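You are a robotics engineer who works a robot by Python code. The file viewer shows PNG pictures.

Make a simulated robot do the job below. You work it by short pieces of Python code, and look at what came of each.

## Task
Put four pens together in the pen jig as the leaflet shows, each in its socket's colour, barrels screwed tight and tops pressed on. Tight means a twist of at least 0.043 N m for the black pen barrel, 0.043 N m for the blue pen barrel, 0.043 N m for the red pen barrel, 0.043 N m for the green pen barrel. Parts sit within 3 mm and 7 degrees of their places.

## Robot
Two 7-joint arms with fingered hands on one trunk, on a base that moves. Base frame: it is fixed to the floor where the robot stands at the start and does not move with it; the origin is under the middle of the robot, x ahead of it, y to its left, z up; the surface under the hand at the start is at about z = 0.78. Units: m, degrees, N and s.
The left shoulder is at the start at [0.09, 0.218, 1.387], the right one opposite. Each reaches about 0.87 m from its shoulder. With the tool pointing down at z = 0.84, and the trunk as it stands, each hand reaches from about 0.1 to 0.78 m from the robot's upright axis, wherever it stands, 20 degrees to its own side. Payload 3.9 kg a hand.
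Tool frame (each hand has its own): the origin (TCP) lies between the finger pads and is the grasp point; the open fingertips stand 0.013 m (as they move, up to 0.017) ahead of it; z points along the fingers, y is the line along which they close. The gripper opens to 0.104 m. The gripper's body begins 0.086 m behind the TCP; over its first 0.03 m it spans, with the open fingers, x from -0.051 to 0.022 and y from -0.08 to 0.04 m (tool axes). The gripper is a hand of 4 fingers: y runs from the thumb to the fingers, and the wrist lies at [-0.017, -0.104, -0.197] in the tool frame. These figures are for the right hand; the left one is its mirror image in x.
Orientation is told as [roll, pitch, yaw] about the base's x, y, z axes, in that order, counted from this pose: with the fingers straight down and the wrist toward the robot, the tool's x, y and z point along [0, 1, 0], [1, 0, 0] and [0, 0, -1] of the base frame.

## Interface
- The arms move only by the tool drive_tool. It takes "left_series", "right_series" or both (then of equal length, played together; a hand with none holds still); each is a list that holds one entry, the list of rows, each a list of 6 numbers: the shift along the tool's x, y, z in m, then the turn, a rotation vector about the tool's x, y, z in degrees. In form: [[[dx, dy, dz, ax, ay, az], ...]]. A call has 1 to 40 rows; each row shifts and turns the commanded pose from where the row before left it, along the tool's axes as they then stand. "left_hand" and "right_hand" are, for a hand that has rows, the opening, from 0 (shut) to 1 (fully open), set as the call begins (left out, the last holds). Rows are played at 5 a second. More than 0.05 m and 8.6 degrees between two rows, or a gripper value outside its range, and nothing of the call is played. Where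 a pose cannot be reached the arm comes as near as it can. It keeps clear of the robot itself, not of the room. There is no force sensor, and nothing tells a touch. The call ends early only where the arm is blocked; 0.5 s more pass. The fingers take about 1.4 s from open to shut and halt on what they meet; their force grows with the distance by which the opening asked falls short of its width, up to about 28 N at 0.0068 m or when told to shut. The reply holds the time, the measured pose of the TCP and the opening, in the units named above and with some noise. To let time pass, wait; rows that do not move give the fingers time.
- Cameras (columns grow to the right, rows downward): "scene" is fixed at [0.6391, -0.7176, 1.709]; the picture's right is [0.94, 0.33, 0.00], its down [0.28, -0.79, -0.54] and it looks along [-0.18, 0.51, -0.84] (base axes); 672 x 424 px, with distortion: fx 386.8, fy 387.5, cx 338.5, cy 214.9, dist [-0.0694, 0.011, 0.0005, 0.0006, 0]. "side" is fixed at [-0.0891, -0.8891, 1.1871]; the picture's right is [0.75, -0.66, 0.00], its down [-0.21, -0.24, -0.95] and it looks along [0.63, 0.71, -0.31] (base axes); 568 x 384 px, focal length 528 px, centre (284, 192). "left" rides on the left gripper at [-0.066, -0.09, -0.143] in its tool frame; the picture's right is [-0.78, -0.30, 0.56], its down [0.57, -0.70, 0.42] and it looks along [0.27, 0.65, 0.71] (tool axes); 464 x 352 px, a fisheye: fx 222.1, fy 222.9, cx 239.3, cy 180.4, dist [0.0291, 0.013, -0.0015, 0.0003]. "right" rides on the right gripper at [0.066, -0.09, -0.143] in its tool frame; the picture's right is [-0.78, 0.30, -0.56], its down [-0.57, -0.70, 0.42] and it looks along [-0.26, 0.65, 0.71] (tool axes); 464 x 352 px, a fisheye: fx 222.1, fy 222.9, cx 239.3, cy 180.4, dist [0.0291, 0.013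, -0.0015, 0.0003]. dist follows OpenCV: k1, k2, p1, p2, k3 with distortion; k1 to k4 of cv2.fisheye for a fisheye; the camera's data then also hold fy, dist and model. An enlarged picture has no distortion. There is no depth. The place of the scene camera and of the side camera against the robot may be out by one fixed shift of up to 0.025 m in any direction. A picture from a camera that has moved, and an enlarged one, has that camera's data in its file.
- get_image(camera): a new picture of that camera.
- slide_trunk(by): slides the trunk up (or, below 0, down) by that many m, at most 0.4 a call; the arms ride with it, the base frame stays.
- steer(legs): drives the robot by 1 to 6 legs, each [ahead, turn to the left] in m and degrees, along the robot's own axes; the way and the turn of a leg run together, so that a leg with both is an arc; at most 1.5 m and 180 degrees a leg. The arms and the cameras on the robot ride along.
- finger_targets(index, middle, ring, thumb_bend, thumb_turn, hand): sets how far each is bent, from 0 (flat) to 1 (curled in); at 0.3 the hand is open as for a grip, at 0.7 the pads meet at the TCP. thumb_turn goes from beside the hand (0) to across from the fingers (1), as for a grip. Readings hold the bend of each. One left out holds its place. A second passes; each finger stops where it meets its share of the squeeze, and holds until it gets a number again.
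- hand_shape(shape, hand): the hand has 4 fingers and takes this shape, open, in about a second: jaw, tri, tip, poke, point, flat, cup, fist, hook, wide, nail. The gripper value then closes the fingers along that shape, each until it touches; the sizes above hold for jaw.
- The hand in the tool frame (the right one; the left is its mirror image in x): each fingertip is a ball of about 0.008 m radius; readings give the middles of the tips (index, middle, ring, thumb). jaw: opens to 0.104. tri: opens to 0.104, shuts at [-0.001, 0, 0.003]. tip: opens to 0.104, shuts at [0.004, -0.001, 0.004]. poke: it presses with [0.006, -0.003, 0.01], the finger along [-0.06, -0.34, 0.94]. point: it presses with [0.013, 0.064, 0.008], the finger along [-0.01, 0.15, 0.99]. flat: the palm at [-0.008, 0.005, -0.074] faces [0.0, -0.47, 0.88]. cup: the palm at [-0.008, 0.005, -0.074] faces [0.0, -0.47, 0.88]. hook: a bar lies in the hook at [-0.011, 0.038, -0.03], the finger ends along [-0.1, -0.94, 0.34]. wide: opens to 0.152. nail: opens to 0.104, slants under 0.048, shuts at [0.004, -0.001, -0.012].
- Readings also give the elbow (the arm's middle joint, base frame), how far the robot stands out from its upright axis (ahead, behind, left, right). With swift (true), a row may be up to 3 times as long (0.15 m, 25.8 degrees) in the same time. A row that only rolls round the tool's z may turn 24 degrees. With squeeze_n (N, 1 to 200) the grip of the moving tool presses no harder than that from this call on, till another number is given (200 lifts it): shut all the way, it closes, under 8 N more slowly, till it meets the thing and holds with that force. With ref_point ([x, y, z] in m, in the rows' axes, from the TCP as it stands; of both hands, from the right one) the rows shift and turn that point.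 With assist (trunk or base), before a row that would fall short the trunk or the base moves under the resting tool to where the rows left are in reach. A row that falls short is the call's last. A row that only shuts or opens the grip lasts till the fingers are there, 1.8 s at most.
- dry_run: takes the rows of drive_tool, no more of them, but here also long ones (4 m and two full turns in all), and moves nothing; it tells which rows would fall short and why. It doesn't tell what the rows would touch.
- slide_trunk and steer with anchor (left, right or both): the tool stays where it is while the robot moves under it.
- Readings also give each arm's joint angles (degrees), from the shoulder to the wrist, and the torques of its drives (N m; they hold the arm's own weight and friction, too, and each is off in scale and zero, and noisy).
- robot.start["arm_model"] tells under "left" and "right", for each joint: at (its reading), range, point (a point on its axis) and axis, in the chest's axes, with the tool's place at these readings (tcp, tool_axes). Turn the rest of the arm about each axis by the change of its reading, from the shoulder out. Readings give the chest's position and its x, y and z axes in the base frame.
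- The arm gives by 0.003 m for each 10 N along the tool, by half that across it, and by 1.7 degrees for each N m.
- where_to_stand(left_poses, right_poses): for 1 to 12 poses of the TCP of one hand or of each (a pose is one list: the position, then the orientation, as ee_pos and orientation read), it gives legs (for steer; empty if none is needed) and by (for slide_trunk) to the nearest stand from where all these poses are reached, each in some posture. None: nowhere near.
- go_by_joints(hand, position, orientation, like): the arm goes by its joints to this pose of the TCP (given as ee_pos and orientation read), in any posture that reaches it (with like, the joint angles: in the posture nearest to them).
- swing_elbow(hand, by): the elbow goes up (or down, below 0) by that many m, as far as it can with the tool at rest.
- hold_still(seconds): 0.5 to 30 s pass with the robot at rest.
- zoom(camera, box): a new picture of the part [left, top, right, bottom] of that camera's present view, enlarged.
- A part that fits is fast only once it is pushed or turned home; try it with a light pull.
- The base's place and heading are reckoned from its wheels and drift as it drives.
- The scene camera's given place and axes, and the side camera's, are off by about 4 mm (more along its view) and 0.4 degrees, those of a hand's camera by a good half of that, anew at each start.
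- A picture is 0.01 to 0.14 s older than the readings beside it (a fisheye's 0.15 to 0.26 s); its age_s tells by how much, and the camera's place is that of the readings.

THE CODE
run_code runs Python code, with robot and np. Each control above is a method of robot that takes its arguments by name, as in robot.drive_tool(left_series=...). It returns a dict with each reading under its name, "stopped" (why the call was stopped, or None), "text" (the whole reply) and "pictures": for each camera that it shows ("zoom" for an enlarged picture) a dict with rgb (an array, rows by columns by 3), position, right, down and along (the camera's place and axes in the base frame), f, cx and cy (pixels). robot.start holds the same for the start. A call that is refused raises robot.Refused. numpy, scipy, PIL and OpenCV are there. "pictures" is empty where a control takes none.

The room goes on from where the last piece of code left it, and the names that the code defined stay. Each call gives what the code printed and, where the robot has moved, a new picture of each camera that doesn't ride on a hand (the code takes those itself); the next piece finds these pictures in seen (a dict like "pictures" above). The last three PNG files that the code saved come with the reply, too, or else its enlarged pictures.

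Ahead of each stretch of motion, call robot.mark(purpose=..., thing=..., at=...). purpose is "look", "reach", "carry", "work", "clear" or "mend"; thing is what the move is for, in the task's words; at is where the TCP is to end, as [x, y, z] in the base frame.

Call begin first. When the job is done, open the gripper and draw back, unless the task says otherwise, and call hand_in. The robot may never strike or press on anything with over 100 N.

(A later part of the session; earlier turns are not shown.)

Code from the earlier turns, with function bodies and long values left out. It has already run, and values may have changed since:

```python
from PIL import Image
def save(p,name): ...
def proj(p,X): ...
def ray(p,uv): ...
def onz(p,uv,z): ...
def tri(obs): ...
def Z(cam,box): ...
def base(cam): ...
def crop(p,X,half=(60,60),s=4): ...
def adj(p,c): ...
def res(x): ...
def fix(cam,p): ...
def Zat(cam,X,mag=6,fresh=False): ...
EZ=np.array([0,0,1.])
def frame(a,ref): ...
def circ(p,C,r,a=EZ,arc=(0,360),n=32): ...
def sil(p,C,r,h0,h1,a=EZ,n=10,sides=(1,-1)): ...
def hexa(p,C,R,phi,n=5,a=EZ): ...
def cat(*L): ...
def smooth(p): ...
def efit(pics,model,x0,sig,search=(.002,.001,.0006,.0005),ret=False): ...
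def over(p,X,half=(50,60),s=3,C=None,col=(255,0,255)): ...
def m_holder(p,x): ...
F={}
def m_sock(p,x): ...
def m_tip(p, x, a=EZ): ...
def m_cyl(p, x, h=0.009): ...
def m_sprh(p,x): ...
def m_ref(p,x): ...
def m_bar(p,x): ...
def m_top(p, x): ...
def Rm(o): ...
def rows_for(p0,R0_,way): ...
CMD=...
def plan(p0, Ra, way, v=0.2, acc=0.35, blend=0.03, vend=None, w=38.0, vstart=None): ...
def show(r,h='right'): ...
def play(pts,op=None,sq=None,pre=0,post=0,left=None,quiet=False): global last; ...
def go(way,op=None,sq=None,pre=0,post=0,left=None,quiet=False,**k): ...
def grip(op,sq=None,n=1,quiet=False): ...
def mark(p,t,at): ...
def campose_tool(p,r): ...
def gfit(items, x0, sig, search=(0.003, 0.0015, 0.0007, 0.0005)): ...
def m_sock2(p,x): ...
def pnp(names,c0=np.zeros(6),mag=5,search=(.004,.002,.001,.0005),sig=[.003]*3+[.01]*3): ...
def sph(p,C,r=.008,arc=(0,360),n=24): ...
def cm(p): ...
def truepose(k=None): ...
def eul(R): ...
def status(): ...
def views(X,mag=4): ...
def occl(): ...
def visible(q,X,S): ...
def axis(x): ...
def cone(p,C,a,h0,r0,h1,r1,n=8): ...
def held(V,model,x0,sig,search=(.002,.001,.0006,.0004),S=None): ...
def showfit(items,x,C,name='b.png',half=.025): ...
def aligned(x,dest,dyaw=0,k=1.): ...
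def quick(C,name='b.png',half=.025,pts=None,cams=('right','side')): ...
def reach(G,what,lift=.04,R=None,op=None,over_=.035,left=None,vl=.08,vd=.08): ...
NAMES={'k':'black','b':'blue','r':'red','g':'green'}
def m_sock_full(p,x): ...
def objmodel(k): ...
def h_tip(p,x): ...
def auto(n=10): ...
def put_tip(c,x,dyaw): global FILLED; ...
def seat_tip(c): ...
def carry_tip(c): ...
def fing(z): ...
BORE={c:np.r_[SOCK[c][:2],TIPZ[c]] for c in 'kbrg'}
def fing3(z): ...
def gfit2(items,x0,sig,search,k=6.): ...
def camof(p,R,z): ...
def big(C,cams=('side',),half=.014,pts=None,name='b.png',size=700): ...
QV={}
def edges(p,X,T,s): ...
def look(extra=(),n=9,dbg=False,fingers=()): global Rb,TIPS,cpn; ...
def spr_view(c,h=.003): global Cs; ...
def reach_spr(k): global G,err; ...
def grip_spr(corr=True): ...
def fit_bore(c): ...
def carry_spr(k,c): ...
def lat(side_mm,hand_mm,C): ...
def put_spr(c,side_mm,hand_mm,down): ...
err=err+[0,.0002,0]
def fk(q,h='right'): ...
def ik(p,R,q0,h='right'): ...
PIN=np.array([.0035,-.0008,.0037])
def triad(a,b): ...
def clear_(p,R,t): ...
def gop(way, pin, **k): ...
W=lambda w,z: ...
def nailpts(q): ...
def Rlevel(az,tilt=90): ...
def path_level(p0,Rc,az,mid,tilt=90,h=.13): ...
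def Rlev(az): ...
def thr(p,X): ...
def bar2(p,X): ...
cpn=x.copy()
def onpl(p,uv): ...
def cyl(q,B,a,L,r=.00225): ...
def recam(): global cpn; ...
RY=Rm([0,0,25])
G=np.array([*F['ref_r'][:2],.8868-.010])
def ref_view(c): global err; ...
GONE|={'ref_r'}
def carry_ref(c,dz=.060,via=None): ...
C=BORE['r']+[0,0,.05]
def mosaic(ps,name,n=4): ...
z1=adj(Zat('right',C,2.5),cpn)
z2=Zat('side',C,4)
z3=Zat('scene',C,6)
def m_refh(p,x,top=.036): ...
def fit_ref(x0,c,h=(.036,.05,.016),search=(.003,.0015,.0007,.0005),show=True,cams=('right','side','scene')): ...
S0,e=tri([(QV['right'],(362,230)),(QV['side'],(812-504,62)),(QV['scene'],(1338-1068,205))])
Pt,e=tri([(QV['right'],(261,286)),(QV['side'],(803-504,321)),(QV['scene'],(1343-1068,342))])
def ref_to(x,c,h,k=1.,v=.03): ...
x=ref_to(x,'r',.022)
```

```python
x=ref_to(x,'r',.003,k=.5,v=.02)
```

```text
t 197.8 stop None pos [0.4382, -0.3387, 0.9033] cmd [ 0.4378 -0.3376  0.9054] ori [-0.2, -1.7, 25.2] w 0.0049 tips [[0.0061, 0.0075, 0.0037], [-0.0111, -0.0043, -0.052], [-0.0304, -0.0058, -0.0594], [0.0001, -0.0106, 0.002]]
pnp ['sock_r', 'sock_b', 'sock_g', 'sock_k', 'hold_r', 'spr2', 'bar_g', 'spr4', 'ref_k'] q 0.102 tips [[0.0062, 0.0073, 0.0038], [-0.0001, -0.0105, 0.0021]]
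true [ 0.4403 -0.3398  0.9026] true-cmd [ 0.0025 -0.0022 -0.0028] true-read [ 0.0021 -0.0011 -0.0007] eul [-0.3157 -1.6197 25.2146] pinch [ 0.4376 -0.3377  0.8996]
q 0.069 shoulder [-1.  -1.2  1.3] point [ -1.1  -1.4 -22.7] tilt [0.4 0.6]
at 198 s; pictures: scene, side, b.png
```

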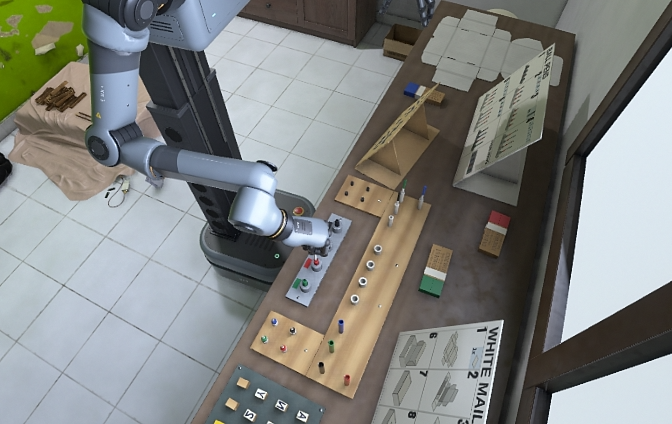

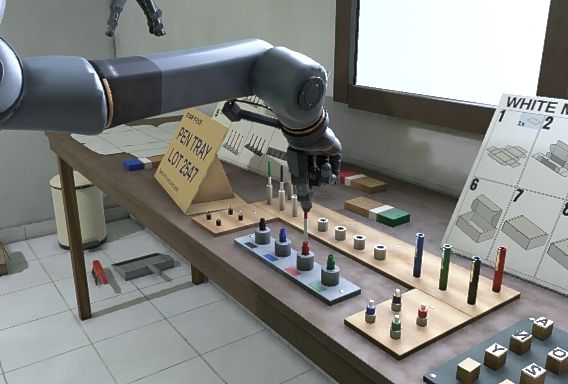

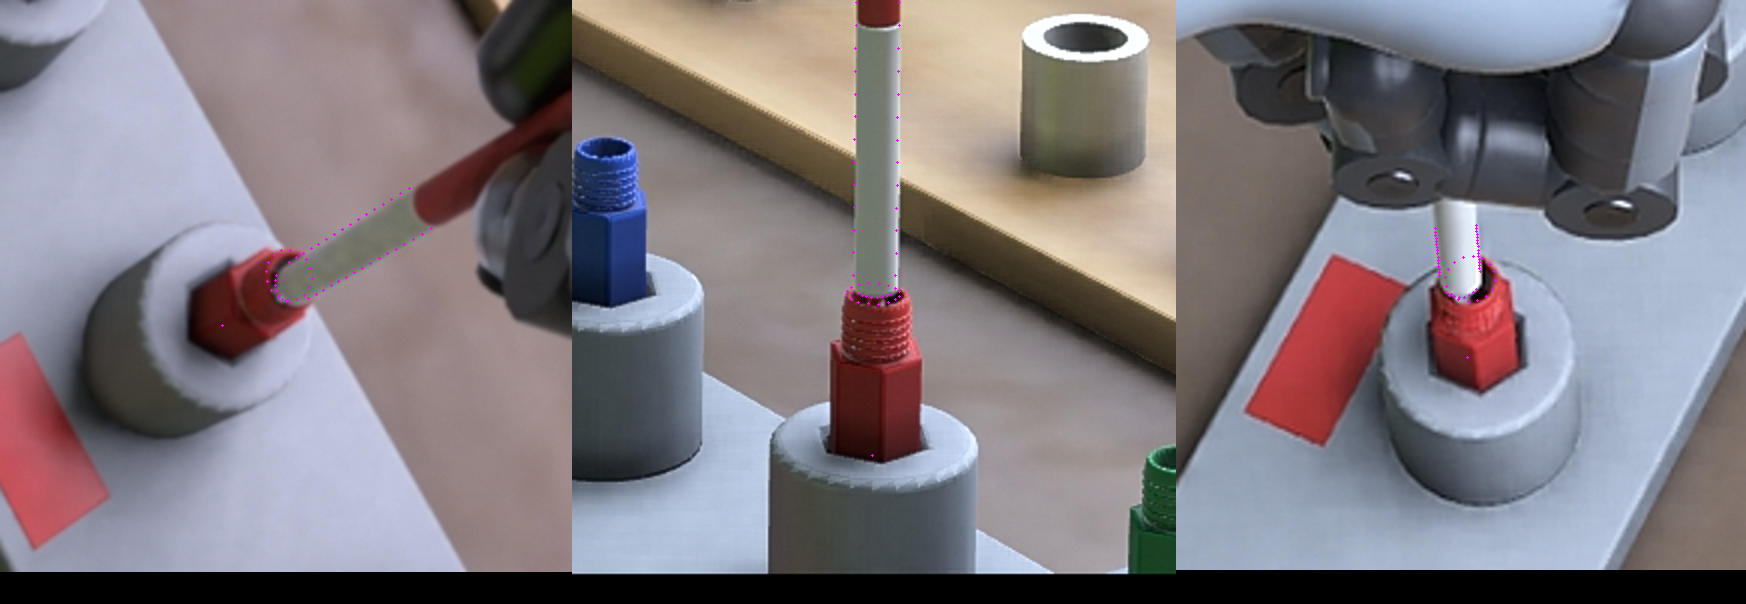

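```python
def ref_in(x,c,depth=.006):
    p0,Rc=CMD['right'];d=BORE[c]-x[:3]
    go([(p0+[d[0],d[1],0],Rc,.006),(p0+d-[0,0,depth],Rc,.01)],blend=.0004,post=1)
    return ref_top(c,BORE[c][2]-depth+.073)
def m_refb(p,x):  # x: colour band's lower edge, tilt
    a=axis(x);C=x[:3]
    return cat(sil(p,C,.0028,-.022,.012,a,n=18),circ(p,C,.0028,a,arc=(-50,50),n=8))
def ref_top(c,ztop,fingers=(0,3)):
    look(['sock_'+c],fingers=fingers);status()
    x0=np.array([*BORE[c][:2],ztop-.035,0,0]);items=[]
    for cam in ('right','side'):
        z=adj(Zat('right',x0[:3],4),cpn) if cam=='right' else Zat(cam,x0[:3],6)
        items.append((z,lambda p,x:(p,)+m_refb(p,x)))
    x,q=gfit2(items,x0,[.003]*3+[.04]*2,(.003,.0015,.0007,.0005),k=2.)
    a=axis(x);print('q',round(q,3),'band',((x[:3]-BORE[c])*1e3).round(1),'shoulder',((x[:3]-a*.038-BORE[c])*1e3).round(1),'tilt',np.degrees(x[3:]).round(1))
    ims=[]
    for p,fn in items:
        Cc=x[:3]-[0,0,.008];sc=p['f']/((Cc-p['position'])@p['along']);hh=int(.045*sc);s=max(1,int(round(330/hh)))
        ims.append(over(p,np.vstack([fn(p,x)[1],circ(p,BORE[c],.0035,n=16)[0]]),(hh,hh),s,C=Cc))
    mosaic(ims,'b.png',3);return x
xb=ref_in(x,'r')
```

```text
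t 199.7 stop None pos [0.439, -0.3376, 0.8949] cmd [ 0.4388 -0.3364  0.8982] ori [-0.3, -1.7, 25.2] w 0.0049 tips [[0.0061, 0.0075, 0.0037], [-0.0111, -0.0043, -0.052], [-0.0304, -0.0058, -0.0594], [0.0001, -0.0106, 0.002]]
pnp ['sock_r', 'sock_b', 'sock_g', 'sock_k', 'hold_r', 'spr2', 'bar_g', 'spr4', 'ref_k'] q 0.099 tips [[0.0061, 0.0074, 0.0038], [-0.0001, -0.0105, 0.0021]]
true [ 0.4414 -0.3387  0.8957] true-cmd [ 0.0026 -0.0022 -0.0025] true-read [ 0.0024 -0.0011  0.0008] eul [-0.3734 -1.626  25.2398] pinch [ 0.4388 -0.3366  0.8926]
q 0.077 band [ 0.4  0.2 32.5] shoulder [ 0.3  0.1 -5.5] tilt [0.2 0.2]
at 200 s; pictures: scene, side, b.png
```

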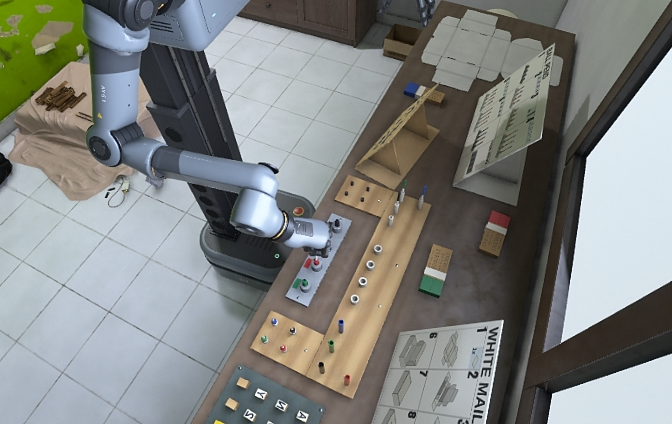

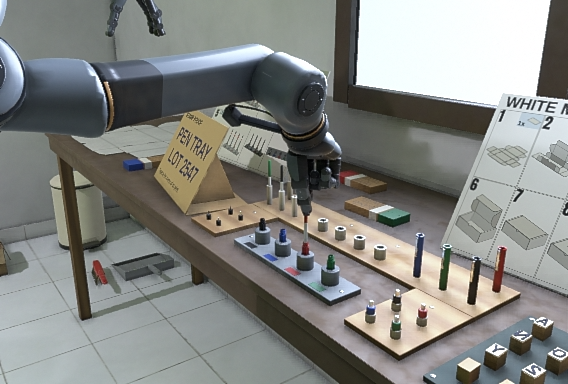

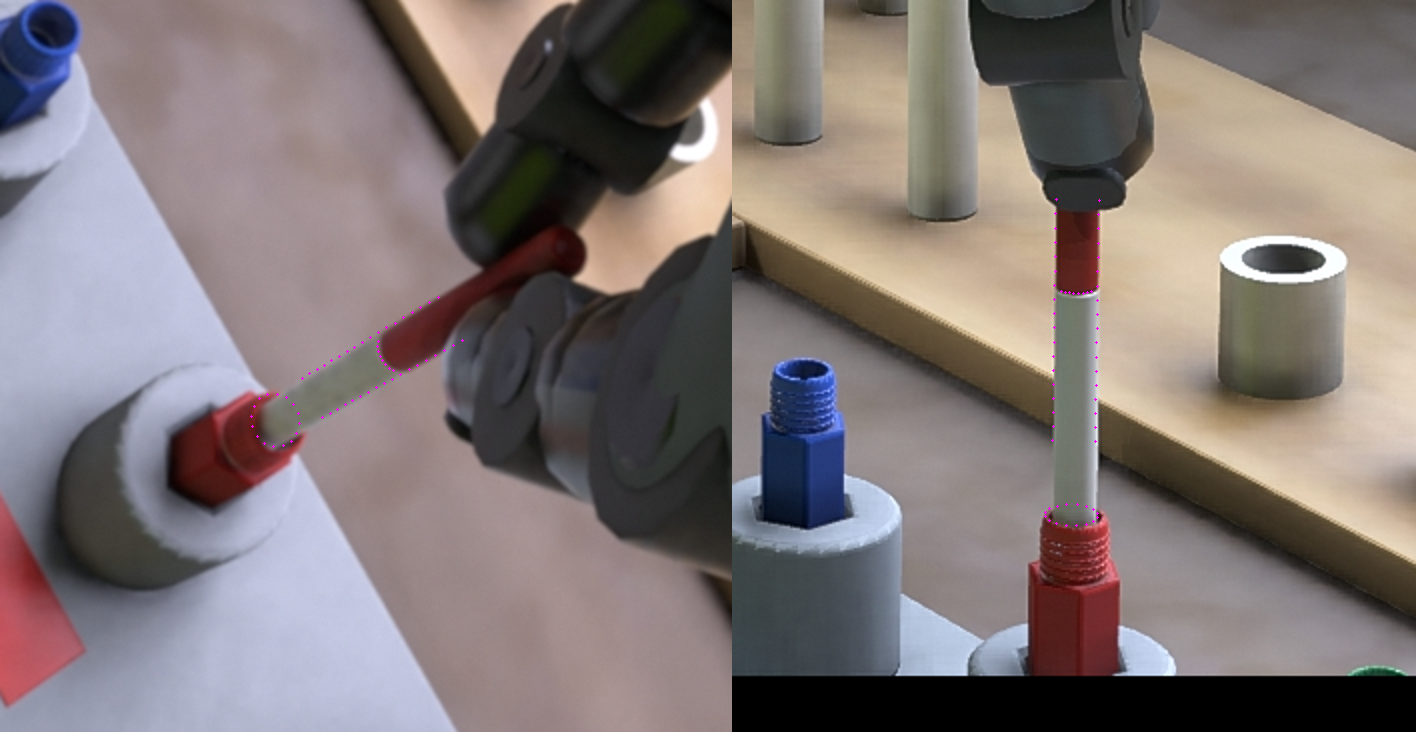

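```python
mark('clear','red refill',CMD['right'][0])
grip(.17,n=2)
z=Zat('side',BORE['r']+[0,0,.03],6)
look(['sock_r'],fingers=(0,3))
big(BORE['r']+[0,0,.03],cams=('right','side'),half=.045,size=700,pts=lambda q:BORE['r']+np.outer(np.arange(0,.08,.005),EZ))
```

```text
t 201.1 stop None pos [0.4389, -0.3376, 0.895] cmd [ 0.4388 -0.3364  0.8982] ori [-0.3, -1.7, 25.2] w 0.0181 tips [[0.0076, 0.0159, 0.0043], [-0.0108, -0.0042, -0.0473], [-0.0299, -0.0075, -0.054], [-0.0005, -0.0173, 0.0027]]
pnp ['sock_r', 'sock_b', 'sock_g', 'sock_k', 'hold_r', 'spr2', 'bar_g', 'spr4', 'ref_k'] q 0.104 tips [[0.0076, 0.0161, 0.0042], [-0.0004, -0.0173, 0.0026]]
[(572, 572, 3), (684, 684, 3)]
at 201 s; pictures: scene, side, b.png
```

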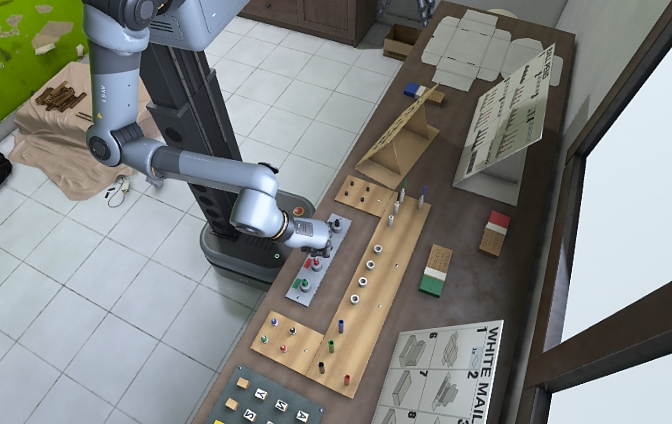

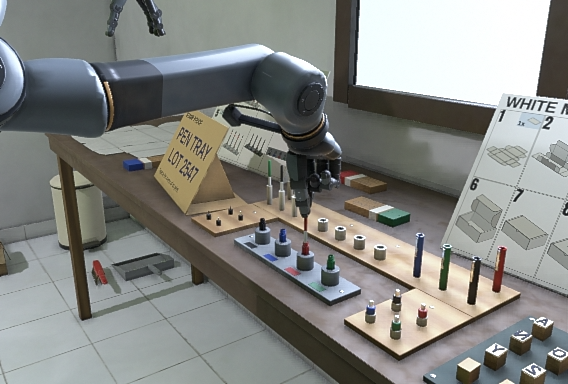

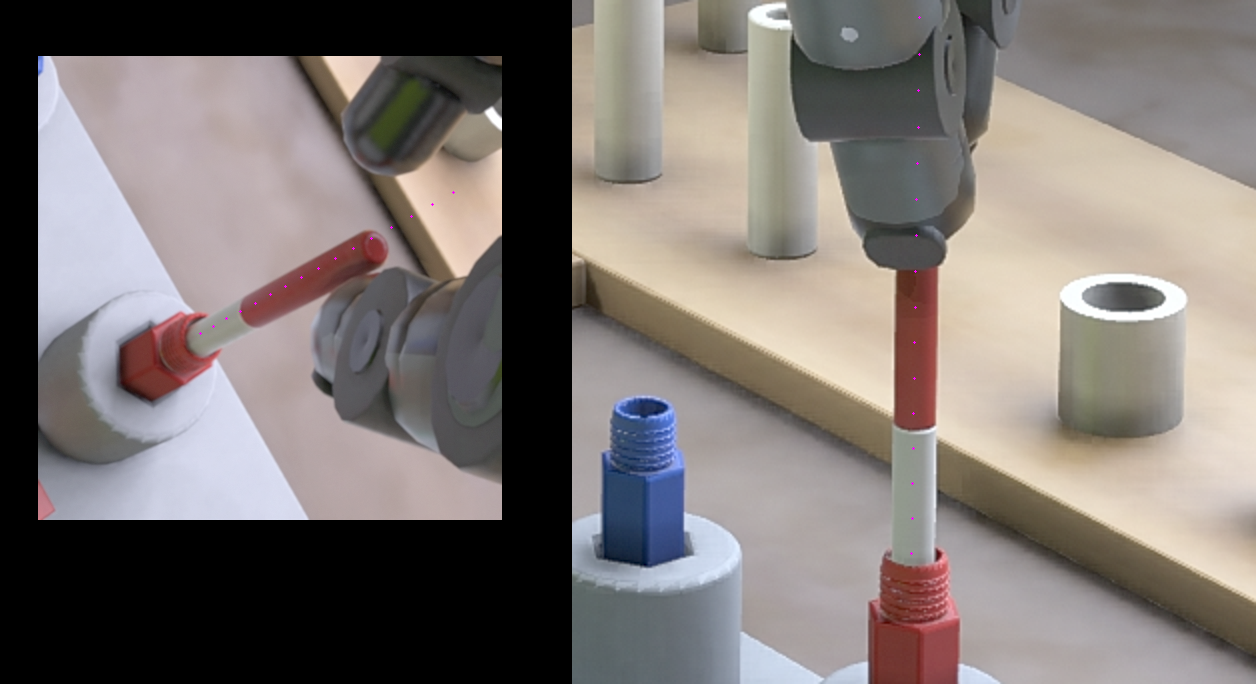

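```python
OFF=np.array([.0008,.0003,-.0018])
def reach_ref(c):
    global G
    G=np.array([*F['ref_'+c][:2],.8868-.011])
    tgt=G-RY@PIN-OFF;p0,Rc=CMD['right'];mark('reach',NAMES[c]+' refill',tgt)
    go([(p0+[0,0,.012],Rc,.08),(p0+[0,0,.032],Rc,.15),(tgt+[0,0,.045],RY),(tgt,RY,.06)],blend=.02,post=1)
    ref_view(c)
reach_ref('k')
```

```text
t 204.4 stop None pos [0.5858, -0.114, 0.8783] cmd [ 0.5866 -0.1116  0.8813] ori [0.0, -0.1, 25.3] w 0.0191 tips [[0.0076, 0.0159, 0.0043], [-0.0112, -0.0039, -0.0459], [-0.0299, -0.0075, -0.054], [-0.0005, -0.0173, 0.0027]]
pnp ['ref_k', 'ref_g', 'spr4', 'spr3', 'spr2', 'spr1'] q 0.072 tips [[0.0078, 0.0162, 0.0042], [-0.0003, -0.0173, 0.0026]]
true [ 0.588  -0.1136  0.8796] true-cmd [ 0.0015 -0.002  -0.0017] true-read [0.0022 0.0004 0.0013] eul [-0.2448 -0.0055 25.4247] pinch [ 0.5859 -0.1105  0.8762]
err [ 0.0007 -0.0024  0.0001] cross -0.0021324568055691435 along -0.0012289735214207958
[(712, 712, 3), (584, 584, 3)]
at 204 s; pictures: scene, side, b.png
```

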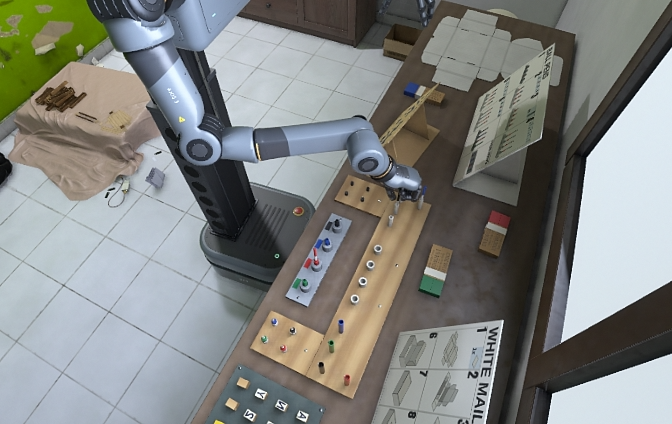

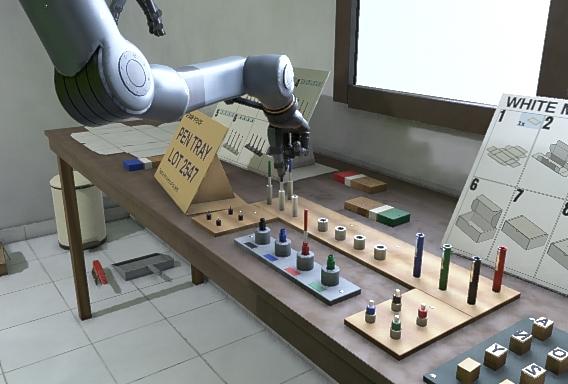

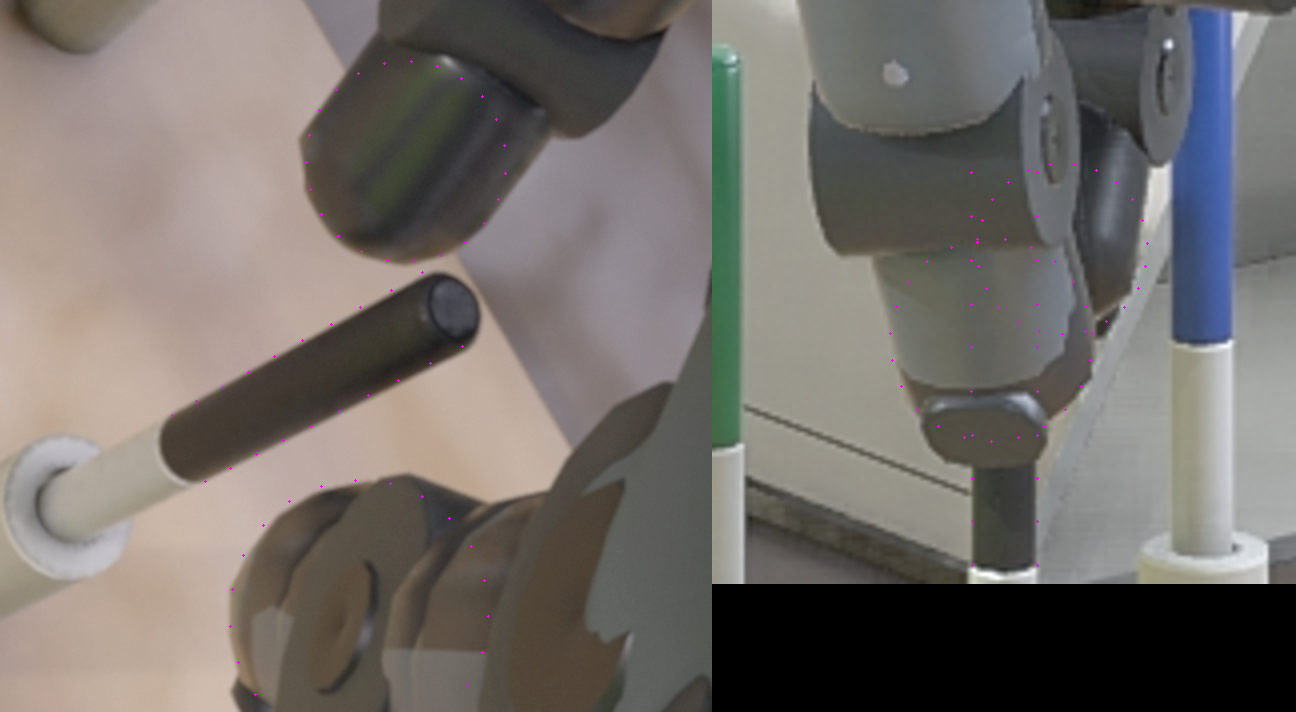

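```python
def crosserr():
    R=truepose()[1];e=R.T@err;return e@[np.cos(.349),-np.sin(.349),0],e@[np.sin(.349),np.cos(.349),0]
def grip_ref(c):
    cr,al=crosserr()
    if abs(cr)>.0008 or abs(al)>.0015:
        go([(CMD['right'][0]-err*[1,1,0],RY,.015)],post=1);ref_view(c);cr,al=crosserr()
    if abs(cr)>.001 or abs(al)>.0018: print('not centred');return False
    r=grip(.022,sq=3,n=6);print(r['right_bend']);GONE.add('ref_'+c)
    look(fingers=(0,3));status()
    big(G-[0,0,.01],cams=('right','side'),half=.03,size=560,pts=lambda z:np.vstack([sil(z,F['ref_'+c][:3],.0028,-.055,0)[0]]));return True
grip_ref('k')
```

```text
t 205.2 stop None pos [0.5858, -0.1096, 0.8813] cmd [ 0.5859 -0.1092  0.8813] ori [0.0, 0.0, 25.3] w 0.0191 tips [[0.0076, 0.0159, 0.0043], [-0.0112, -0.0039, -0.0459], [-0.0299, -0.0075, -0.054], [-0.0005, -0.0173, 0.0027]]
pnp ['ref_k', 'ref_g', 'spr4', 'spr3', 'spr2', 'spr1'] q 0.082 tips [[0.0077, 0.0162, 0.0042], [-0.0003, -0.0174, 0.0026]]
true [ 0.5877 -0.1106  0.8797] true-cmd [ 0.0018 -0.0014 -0.0016] true-read [ 0.0019 -0.001  -0.0016] eul [-0.2724  0.0633 25.4332] pinch [ 0.5856 -0.1075  0.8763]
err [0.0004 0.0007 0.0002] cross 0.0001970756997168945 along 0.0007296979632437669
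[(720, 720, 3), (584, 584, 3)]
t 207.4 stop None pos [0.5859, -0.1097, 0.8814] cmd [ 0.5859 -0.1092  0.8813] ori [0.0, -0.1, 25.3] w 0.0069 tips [[0.0068, 0.0069, 0.0033], [-0.0113, -0.0028, -0.0523], [-0.0306, -0.0064, -0.0588], [-0.0004, -0.011, 0.0016]]
[0.7, 0.97, 0.99, 0.67, 1.0]
pnp ['ref_g', 'spr4', 'spr3', 'spr2', 'spr1'] q 0.076 tips [[0.0069, 0.0069, 0.0033], [-0.0002, -0.0111, 0.0015]]
true [ 0.5877 -0.1104  0.8806] true-cmd [ 0.0018 -0.0012 -0.0007] true-read [ 0.0018 -0.0007 -0.0008] eul [-0.2496 -0.0262 25.4291] pinch [ 0.5844 -0.1083  0.8781]
[(406, 406, 3), (522, 522, 3)]
at 207 s; pictures: scene, side, b.png
```

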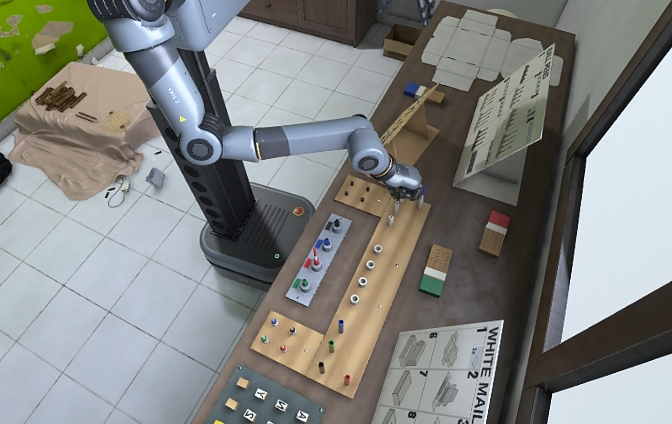

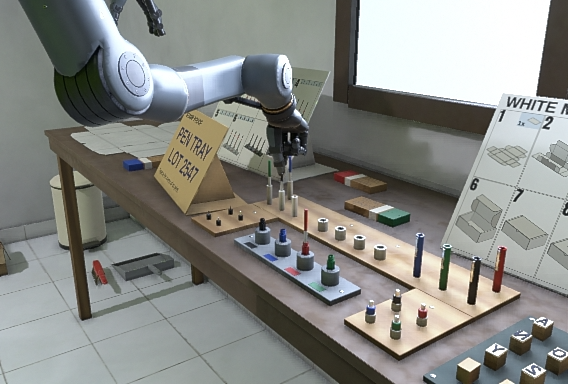

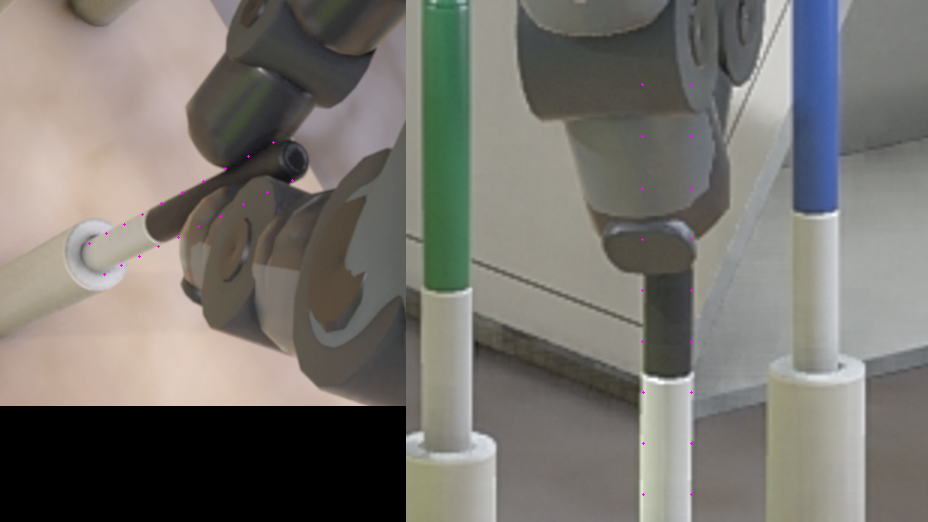

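```python
carry_ref('k',dz=.053)
look(['sock_k'],fingers=(0,3));p,R=status()
def guess_ref(c):
    p,R=truepose();return [*(p+R@PIN-[0,0,.062])[:3],0,0]
x=fit_ref(guess_ref('k'),'k')
```

```text
t 210.7 stop None pos [0.4501, -0.2166, 0.9326] cmd [ 0.4505 -0.2132  0.9343] ori [0.0, 0.0, 25.3] w 0.0069 tips [[0.0068, 0.0069, 0.0033], [-0.0113, -0.0028, -0.0523], [-0.0306, -0.0064, -0.0588], [-0.0004, -0.011, 0.0016]]
pnp ['sock_k', 'sock_b', 'spr2', 'sock_r', 'spr1', 'spr4', 'spr3', 'ref_g', 'ref_b'] q 0.1 tips [[0.0069, 0.0069, 0.0033], [-0.0004, -0.011, 0.0016]]
true [ 0.4532 -0.2153  0.9346] true-cmd [ 0.0027 -0.0021  0.0003] true-read [0.0031 0.0013 0.002 ] eul [-0.1565  0.0999 25.3601] pinch [ 0.45   -0.2133  0.9322]
q 0.117 shoulder [-0.6 -2.1 31.2] point [-1.2 -2.3  7.2] tilt [1.6 0.5]
at 211 s; pictures: scene, side, b.png
```

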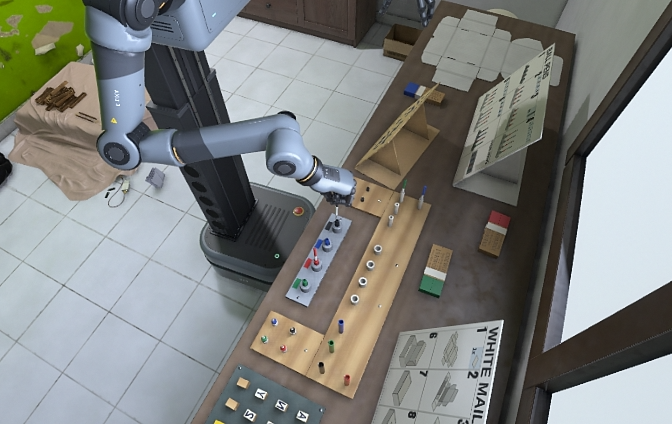

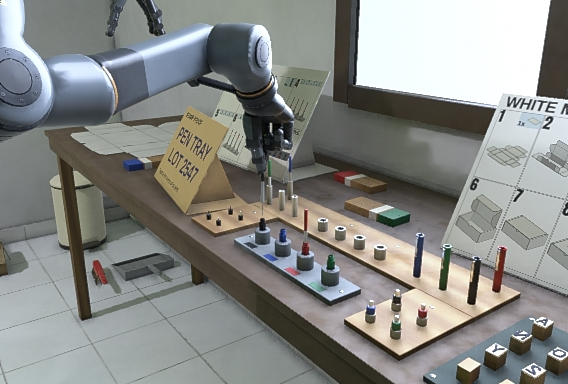

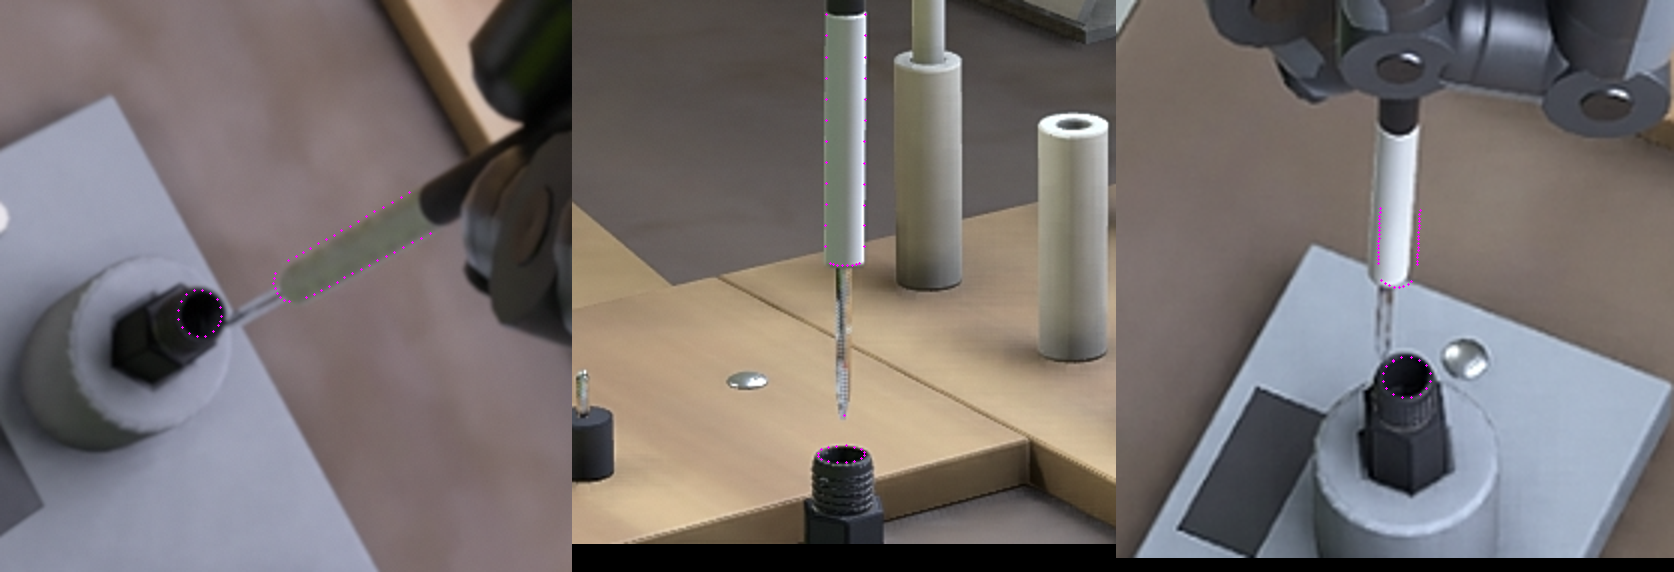

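```python
x0=x.copy();x0[:2]-=[.0008,.0008]
x=fit_ref(x0,'k',h=(.036,.05,.034),cams=('side','scene'))
```

```text
q 0.119 shoulder [-1.7 -2.6 31.7] point [-2.7 -2.6  7.7] tilt [ 2.3 -0. ]
at 211 s; pictures: b.png
```

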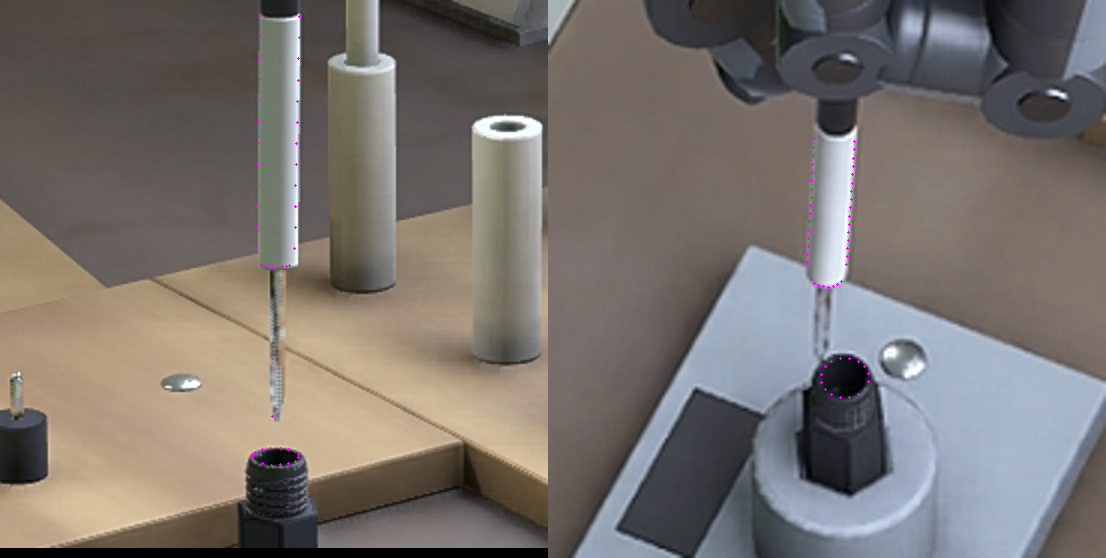

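```python
x=np.array([*(BORE['k']+[-.0013,-.0027,.0316]),np.radians(2.),np.radians(.3)])
def ref_to(x,c,h,k=1.,v=.03,hs=.034,f=.25):
    tg,Rn=aligned(x,BORE[c]+[0,0,h],k=k);p0=CMD['right'][0]
    mid=tg.copy();mid[2]=p0[2]+f*(tg[2]-p0[2])
    go([(mid,Rn,v*.6),(tg,Rn,v)],blend=.003,post=1,w=8)
    look(['sock_'+c],fingers=(0,3));status()
    return fit_ref([*(BORE[c]+[0,0,h]),x[3]*(1-k),x[4]*(1-k)],c,h=(.036,.05,hs))
x=ref_to(x,'k',.011)
```

```text
t 212.2 stop None pos [0.4494, -0.2129, 0.912] cmd [ 0.4495 -0.2109  0.9138] ori [-0.7, -1.8, 25.4] w 0.0069 tips [[0.0068, 0.0069, 0.0033], [-0.0113, -0.0028, -0.0523], [-0.0306, -0.0064, -0.0588], [-0.0004, -0.011, 0.0016]]
pnp ['sock_k', 'sock_b', 'spr2', 'sock_r', 'spr1', 'spr4', 'spr3', 'ref_g', 'ref_b'] q 0.099 tips [[0.0068, 0.007, 0.0033], [-0.0004, -0.011, 0.0016]]
true [ 0.4515 -0.213   0.913 ] true-cmd [ 0.002  -0.0021 -0.0008] true-read [ 0.0021 -0.0001  0.001 ] eul [-0.8614 -1.7097 25.4046] pinch [ 0.4484 -0.211   0.9105]
q 0.097 shoulder [-0.6 -0.1 10.6] point [ -0.9  -0.6 -13.4] tilt [0.7 1.3]
at 212 s; pictures: scene, side, b.png
```

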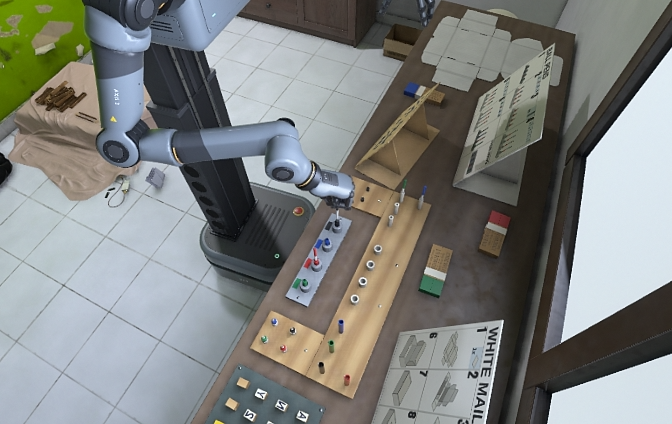

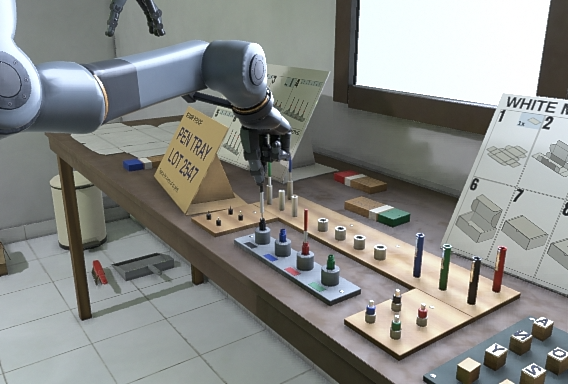

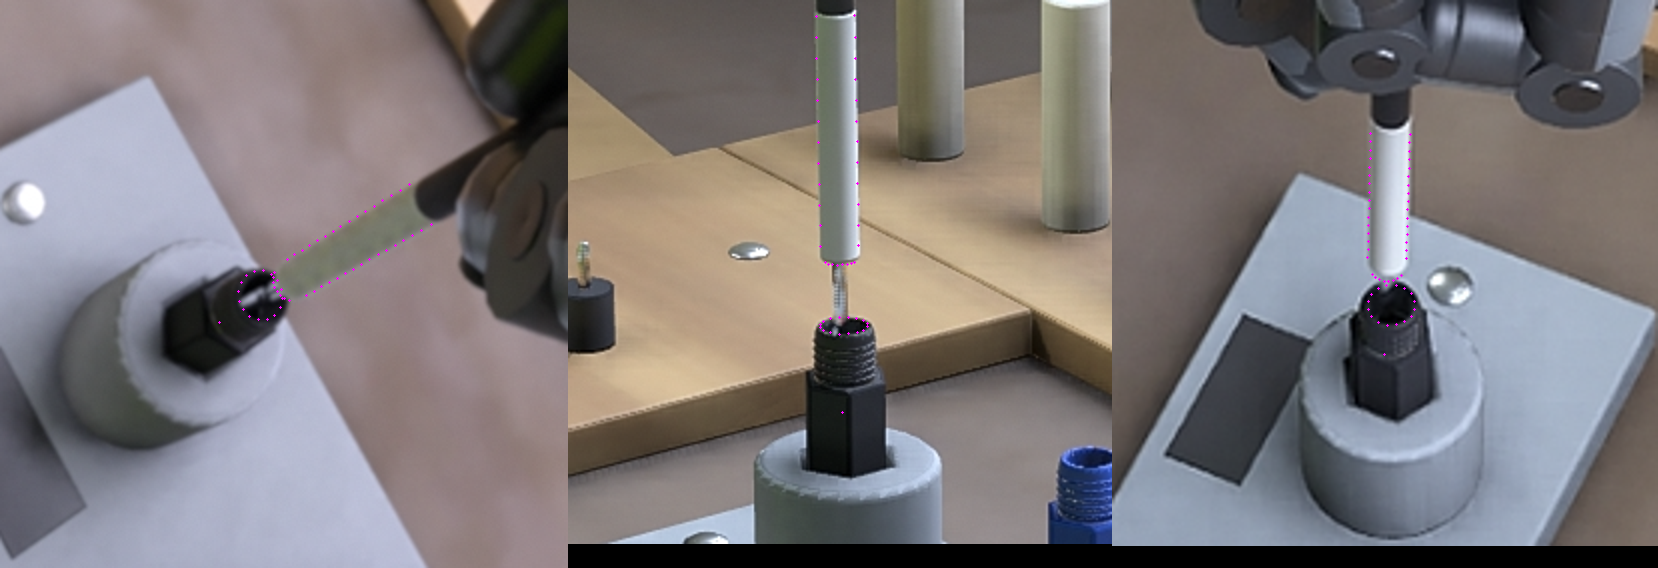

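```python
x[:2]-=[.0001,.0002]
xb=ref_in(x,'k',depth=.007)
```

```text
t 214.6 stop None pos [0.4494, -0.2125, 0.8952] cmd [ 0.4502 -0.2106  0.8962] ori [-0.7, -1.8, 25.4] w 0.0017 tips [[0.0069, 0.0079, 0.0039], [-0.0114, -0.0041, -0.0464], [-0.0302, -0.0076, -0.054], [0.0, -0.0097, 0.0025]]
pnp ['sock_k', 'sock_b', 'spr2', 'sock_r', 'spr1', 'spr4', 'spr3', 'ref_g', 'ref_b'] q 0.102 tips [[0.0071, 0.008, 0.0039], [-0.0, -0.0097, 0.0026]]
true [ 0.452  -0.2126  0.8961] true-cmd [ 0.0018 -0.0021 -0.0001] true-read [ 0.0026 -0.0001  0.0009] eul [-0.8025 -1.7313 25.3986] pinch [ 0.4499 -0.2098  0.8927]
q 0.018 band [-2.8  0.3 33.7] shoulder [-1.1  3.6 -4.1] tilt [-2.5 -5. ]
at 215 s; pictures: scene, side, b.png
```

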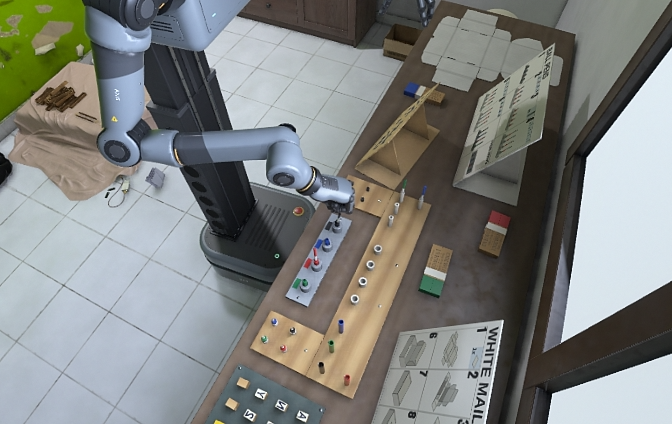

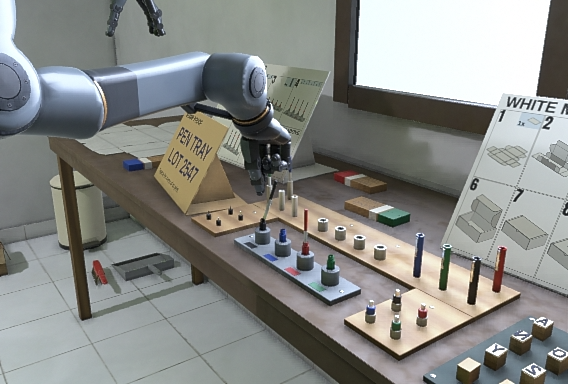

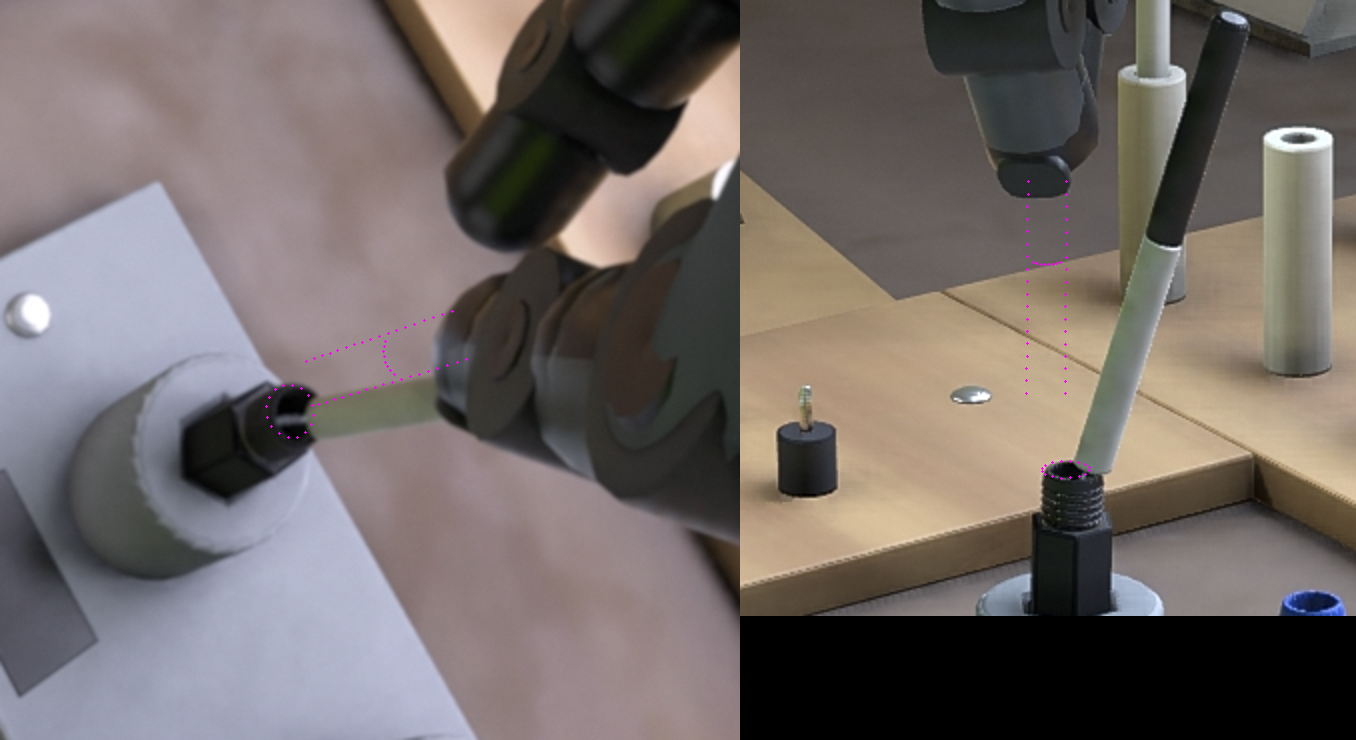

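```python
Cc=BORE['k']+[.008,-.008,.035]
big(Cc,cams=('right','side','scene'),half=.045,size=600,pts=lambda q:circ(q,BORE['k'],.0035)[0])
```

```text
[(576, 576, 3), (616, 616, 3), (630, 630, 3)]
at 215 s; pictures: b.png
```

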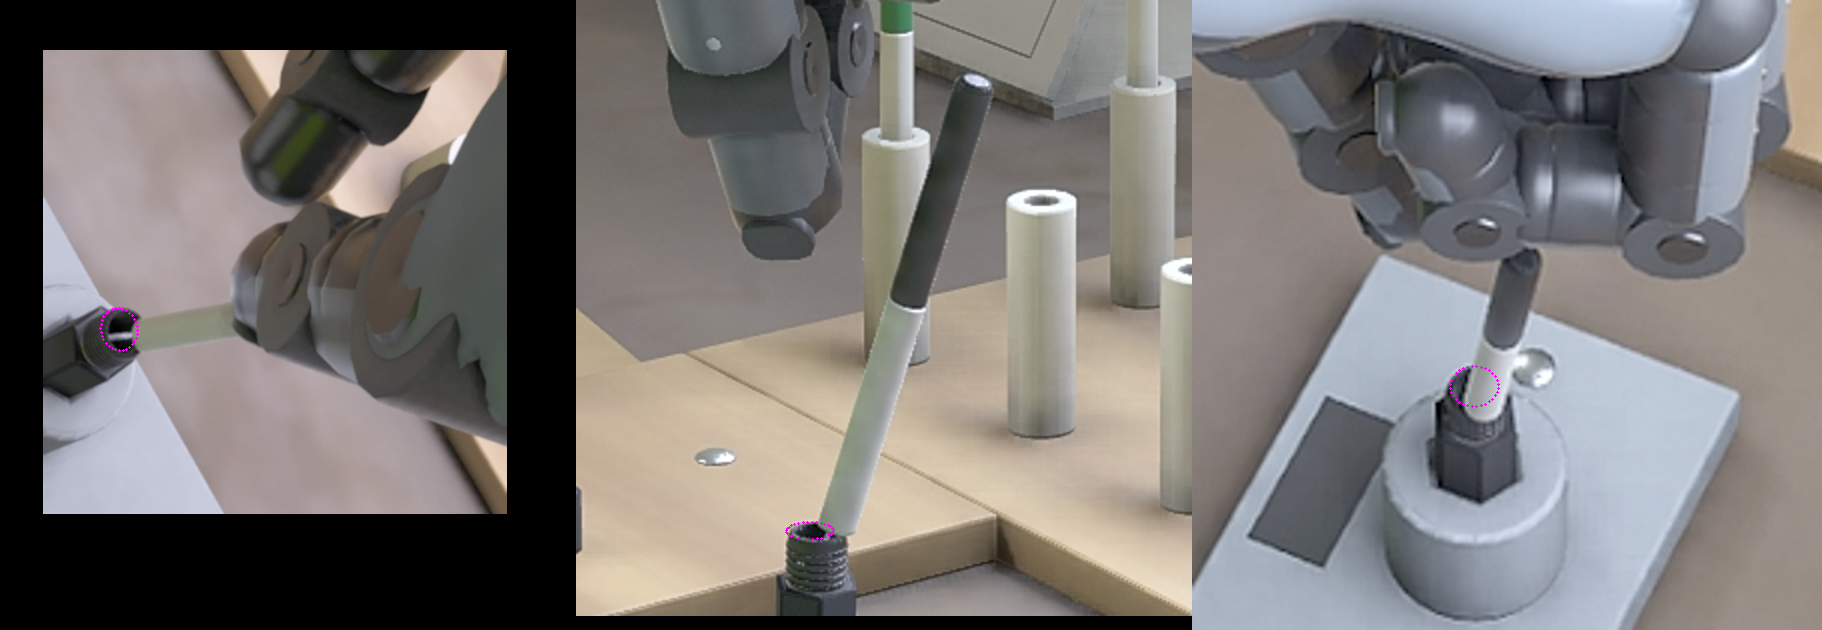

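```python
T_,e=tri([(QV['side'],(974-576,82)),(QV['scene'],(1521-1192,264))]);print(T_-BORE['k'],e)
B_,e=tri([(QV['side'],(908-576,303)),(QV['scene'],(1503-1192,335))]);print(B_-BORE['k'],e)
S0,e=tri([(QV['side'],(838-576,527)),(QV['scene'],(1485-1192,402))]);print(S0-BORE['k'],e)
a=T_-S0;print(np.linalg.norm(a),a/a[2])
x0=np.r_[S0,a[:2]/a[2]];items=[]
for cam in ('side','scene','right'):
    z=adj(Zat('right',Cc,4),cpn) if cam=='right' else Zat(cam,Cc,6)
    top={'side':.07,'scene':.066,'right':.028}[cam]
    items.append((z,lambda p,x,top=top:(p,)+cat(sil(p,x[:3],.0028,.004,top,axis(x),n=24),circ(p,x[:3]+axis(x)*.038,.0028,axis(x),arc=(-50,50),n=8))))
x,q=gfit2(items,x0,[.003]*3+[.04]*2,(.002,.001,.0007,.0005),k=2.);a=axis(x)
print(q,(x[:3]-BORE['k'])*1e3,x[3:],'tilt',np.degrees(np.arccos(a[2])),'az',np.degrees(np.arctan2(a[1],a[0])),'point',(x[:3]-a*.024-BORE['k'])*1e3,'top',x[:3]+a*.073)
showfit(items,x,Cc,half=.045)
xl=x.copy()
```

```text
[ 0.0144 -0.0212  0.0713] [0.00022613822262647912, 0.0002261382226263122]
[ 0.0088 -0.0124  0.0369] [3.21606456182623e-05, 3.21606456182533e-05]
[ 0.0027 -0.0029  0.0009] [0.00026199263450469787, 0.00026199263450481095]
0.07365640846523894 [ 0.1661 -0.2608  1.    ]
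0.08109601778497301 [ 2.4522 -3.1091  1.282 ] [ 0.171  -0.2539] tilt 17.018846797972223 az -56.04532892547494 point [ -1.4712   2.7176 -21.667 ] top [ 0.4642 -0.2333  0.9065]
scaled 0.9566968781470292
at 215 s; pictures: b.png
```

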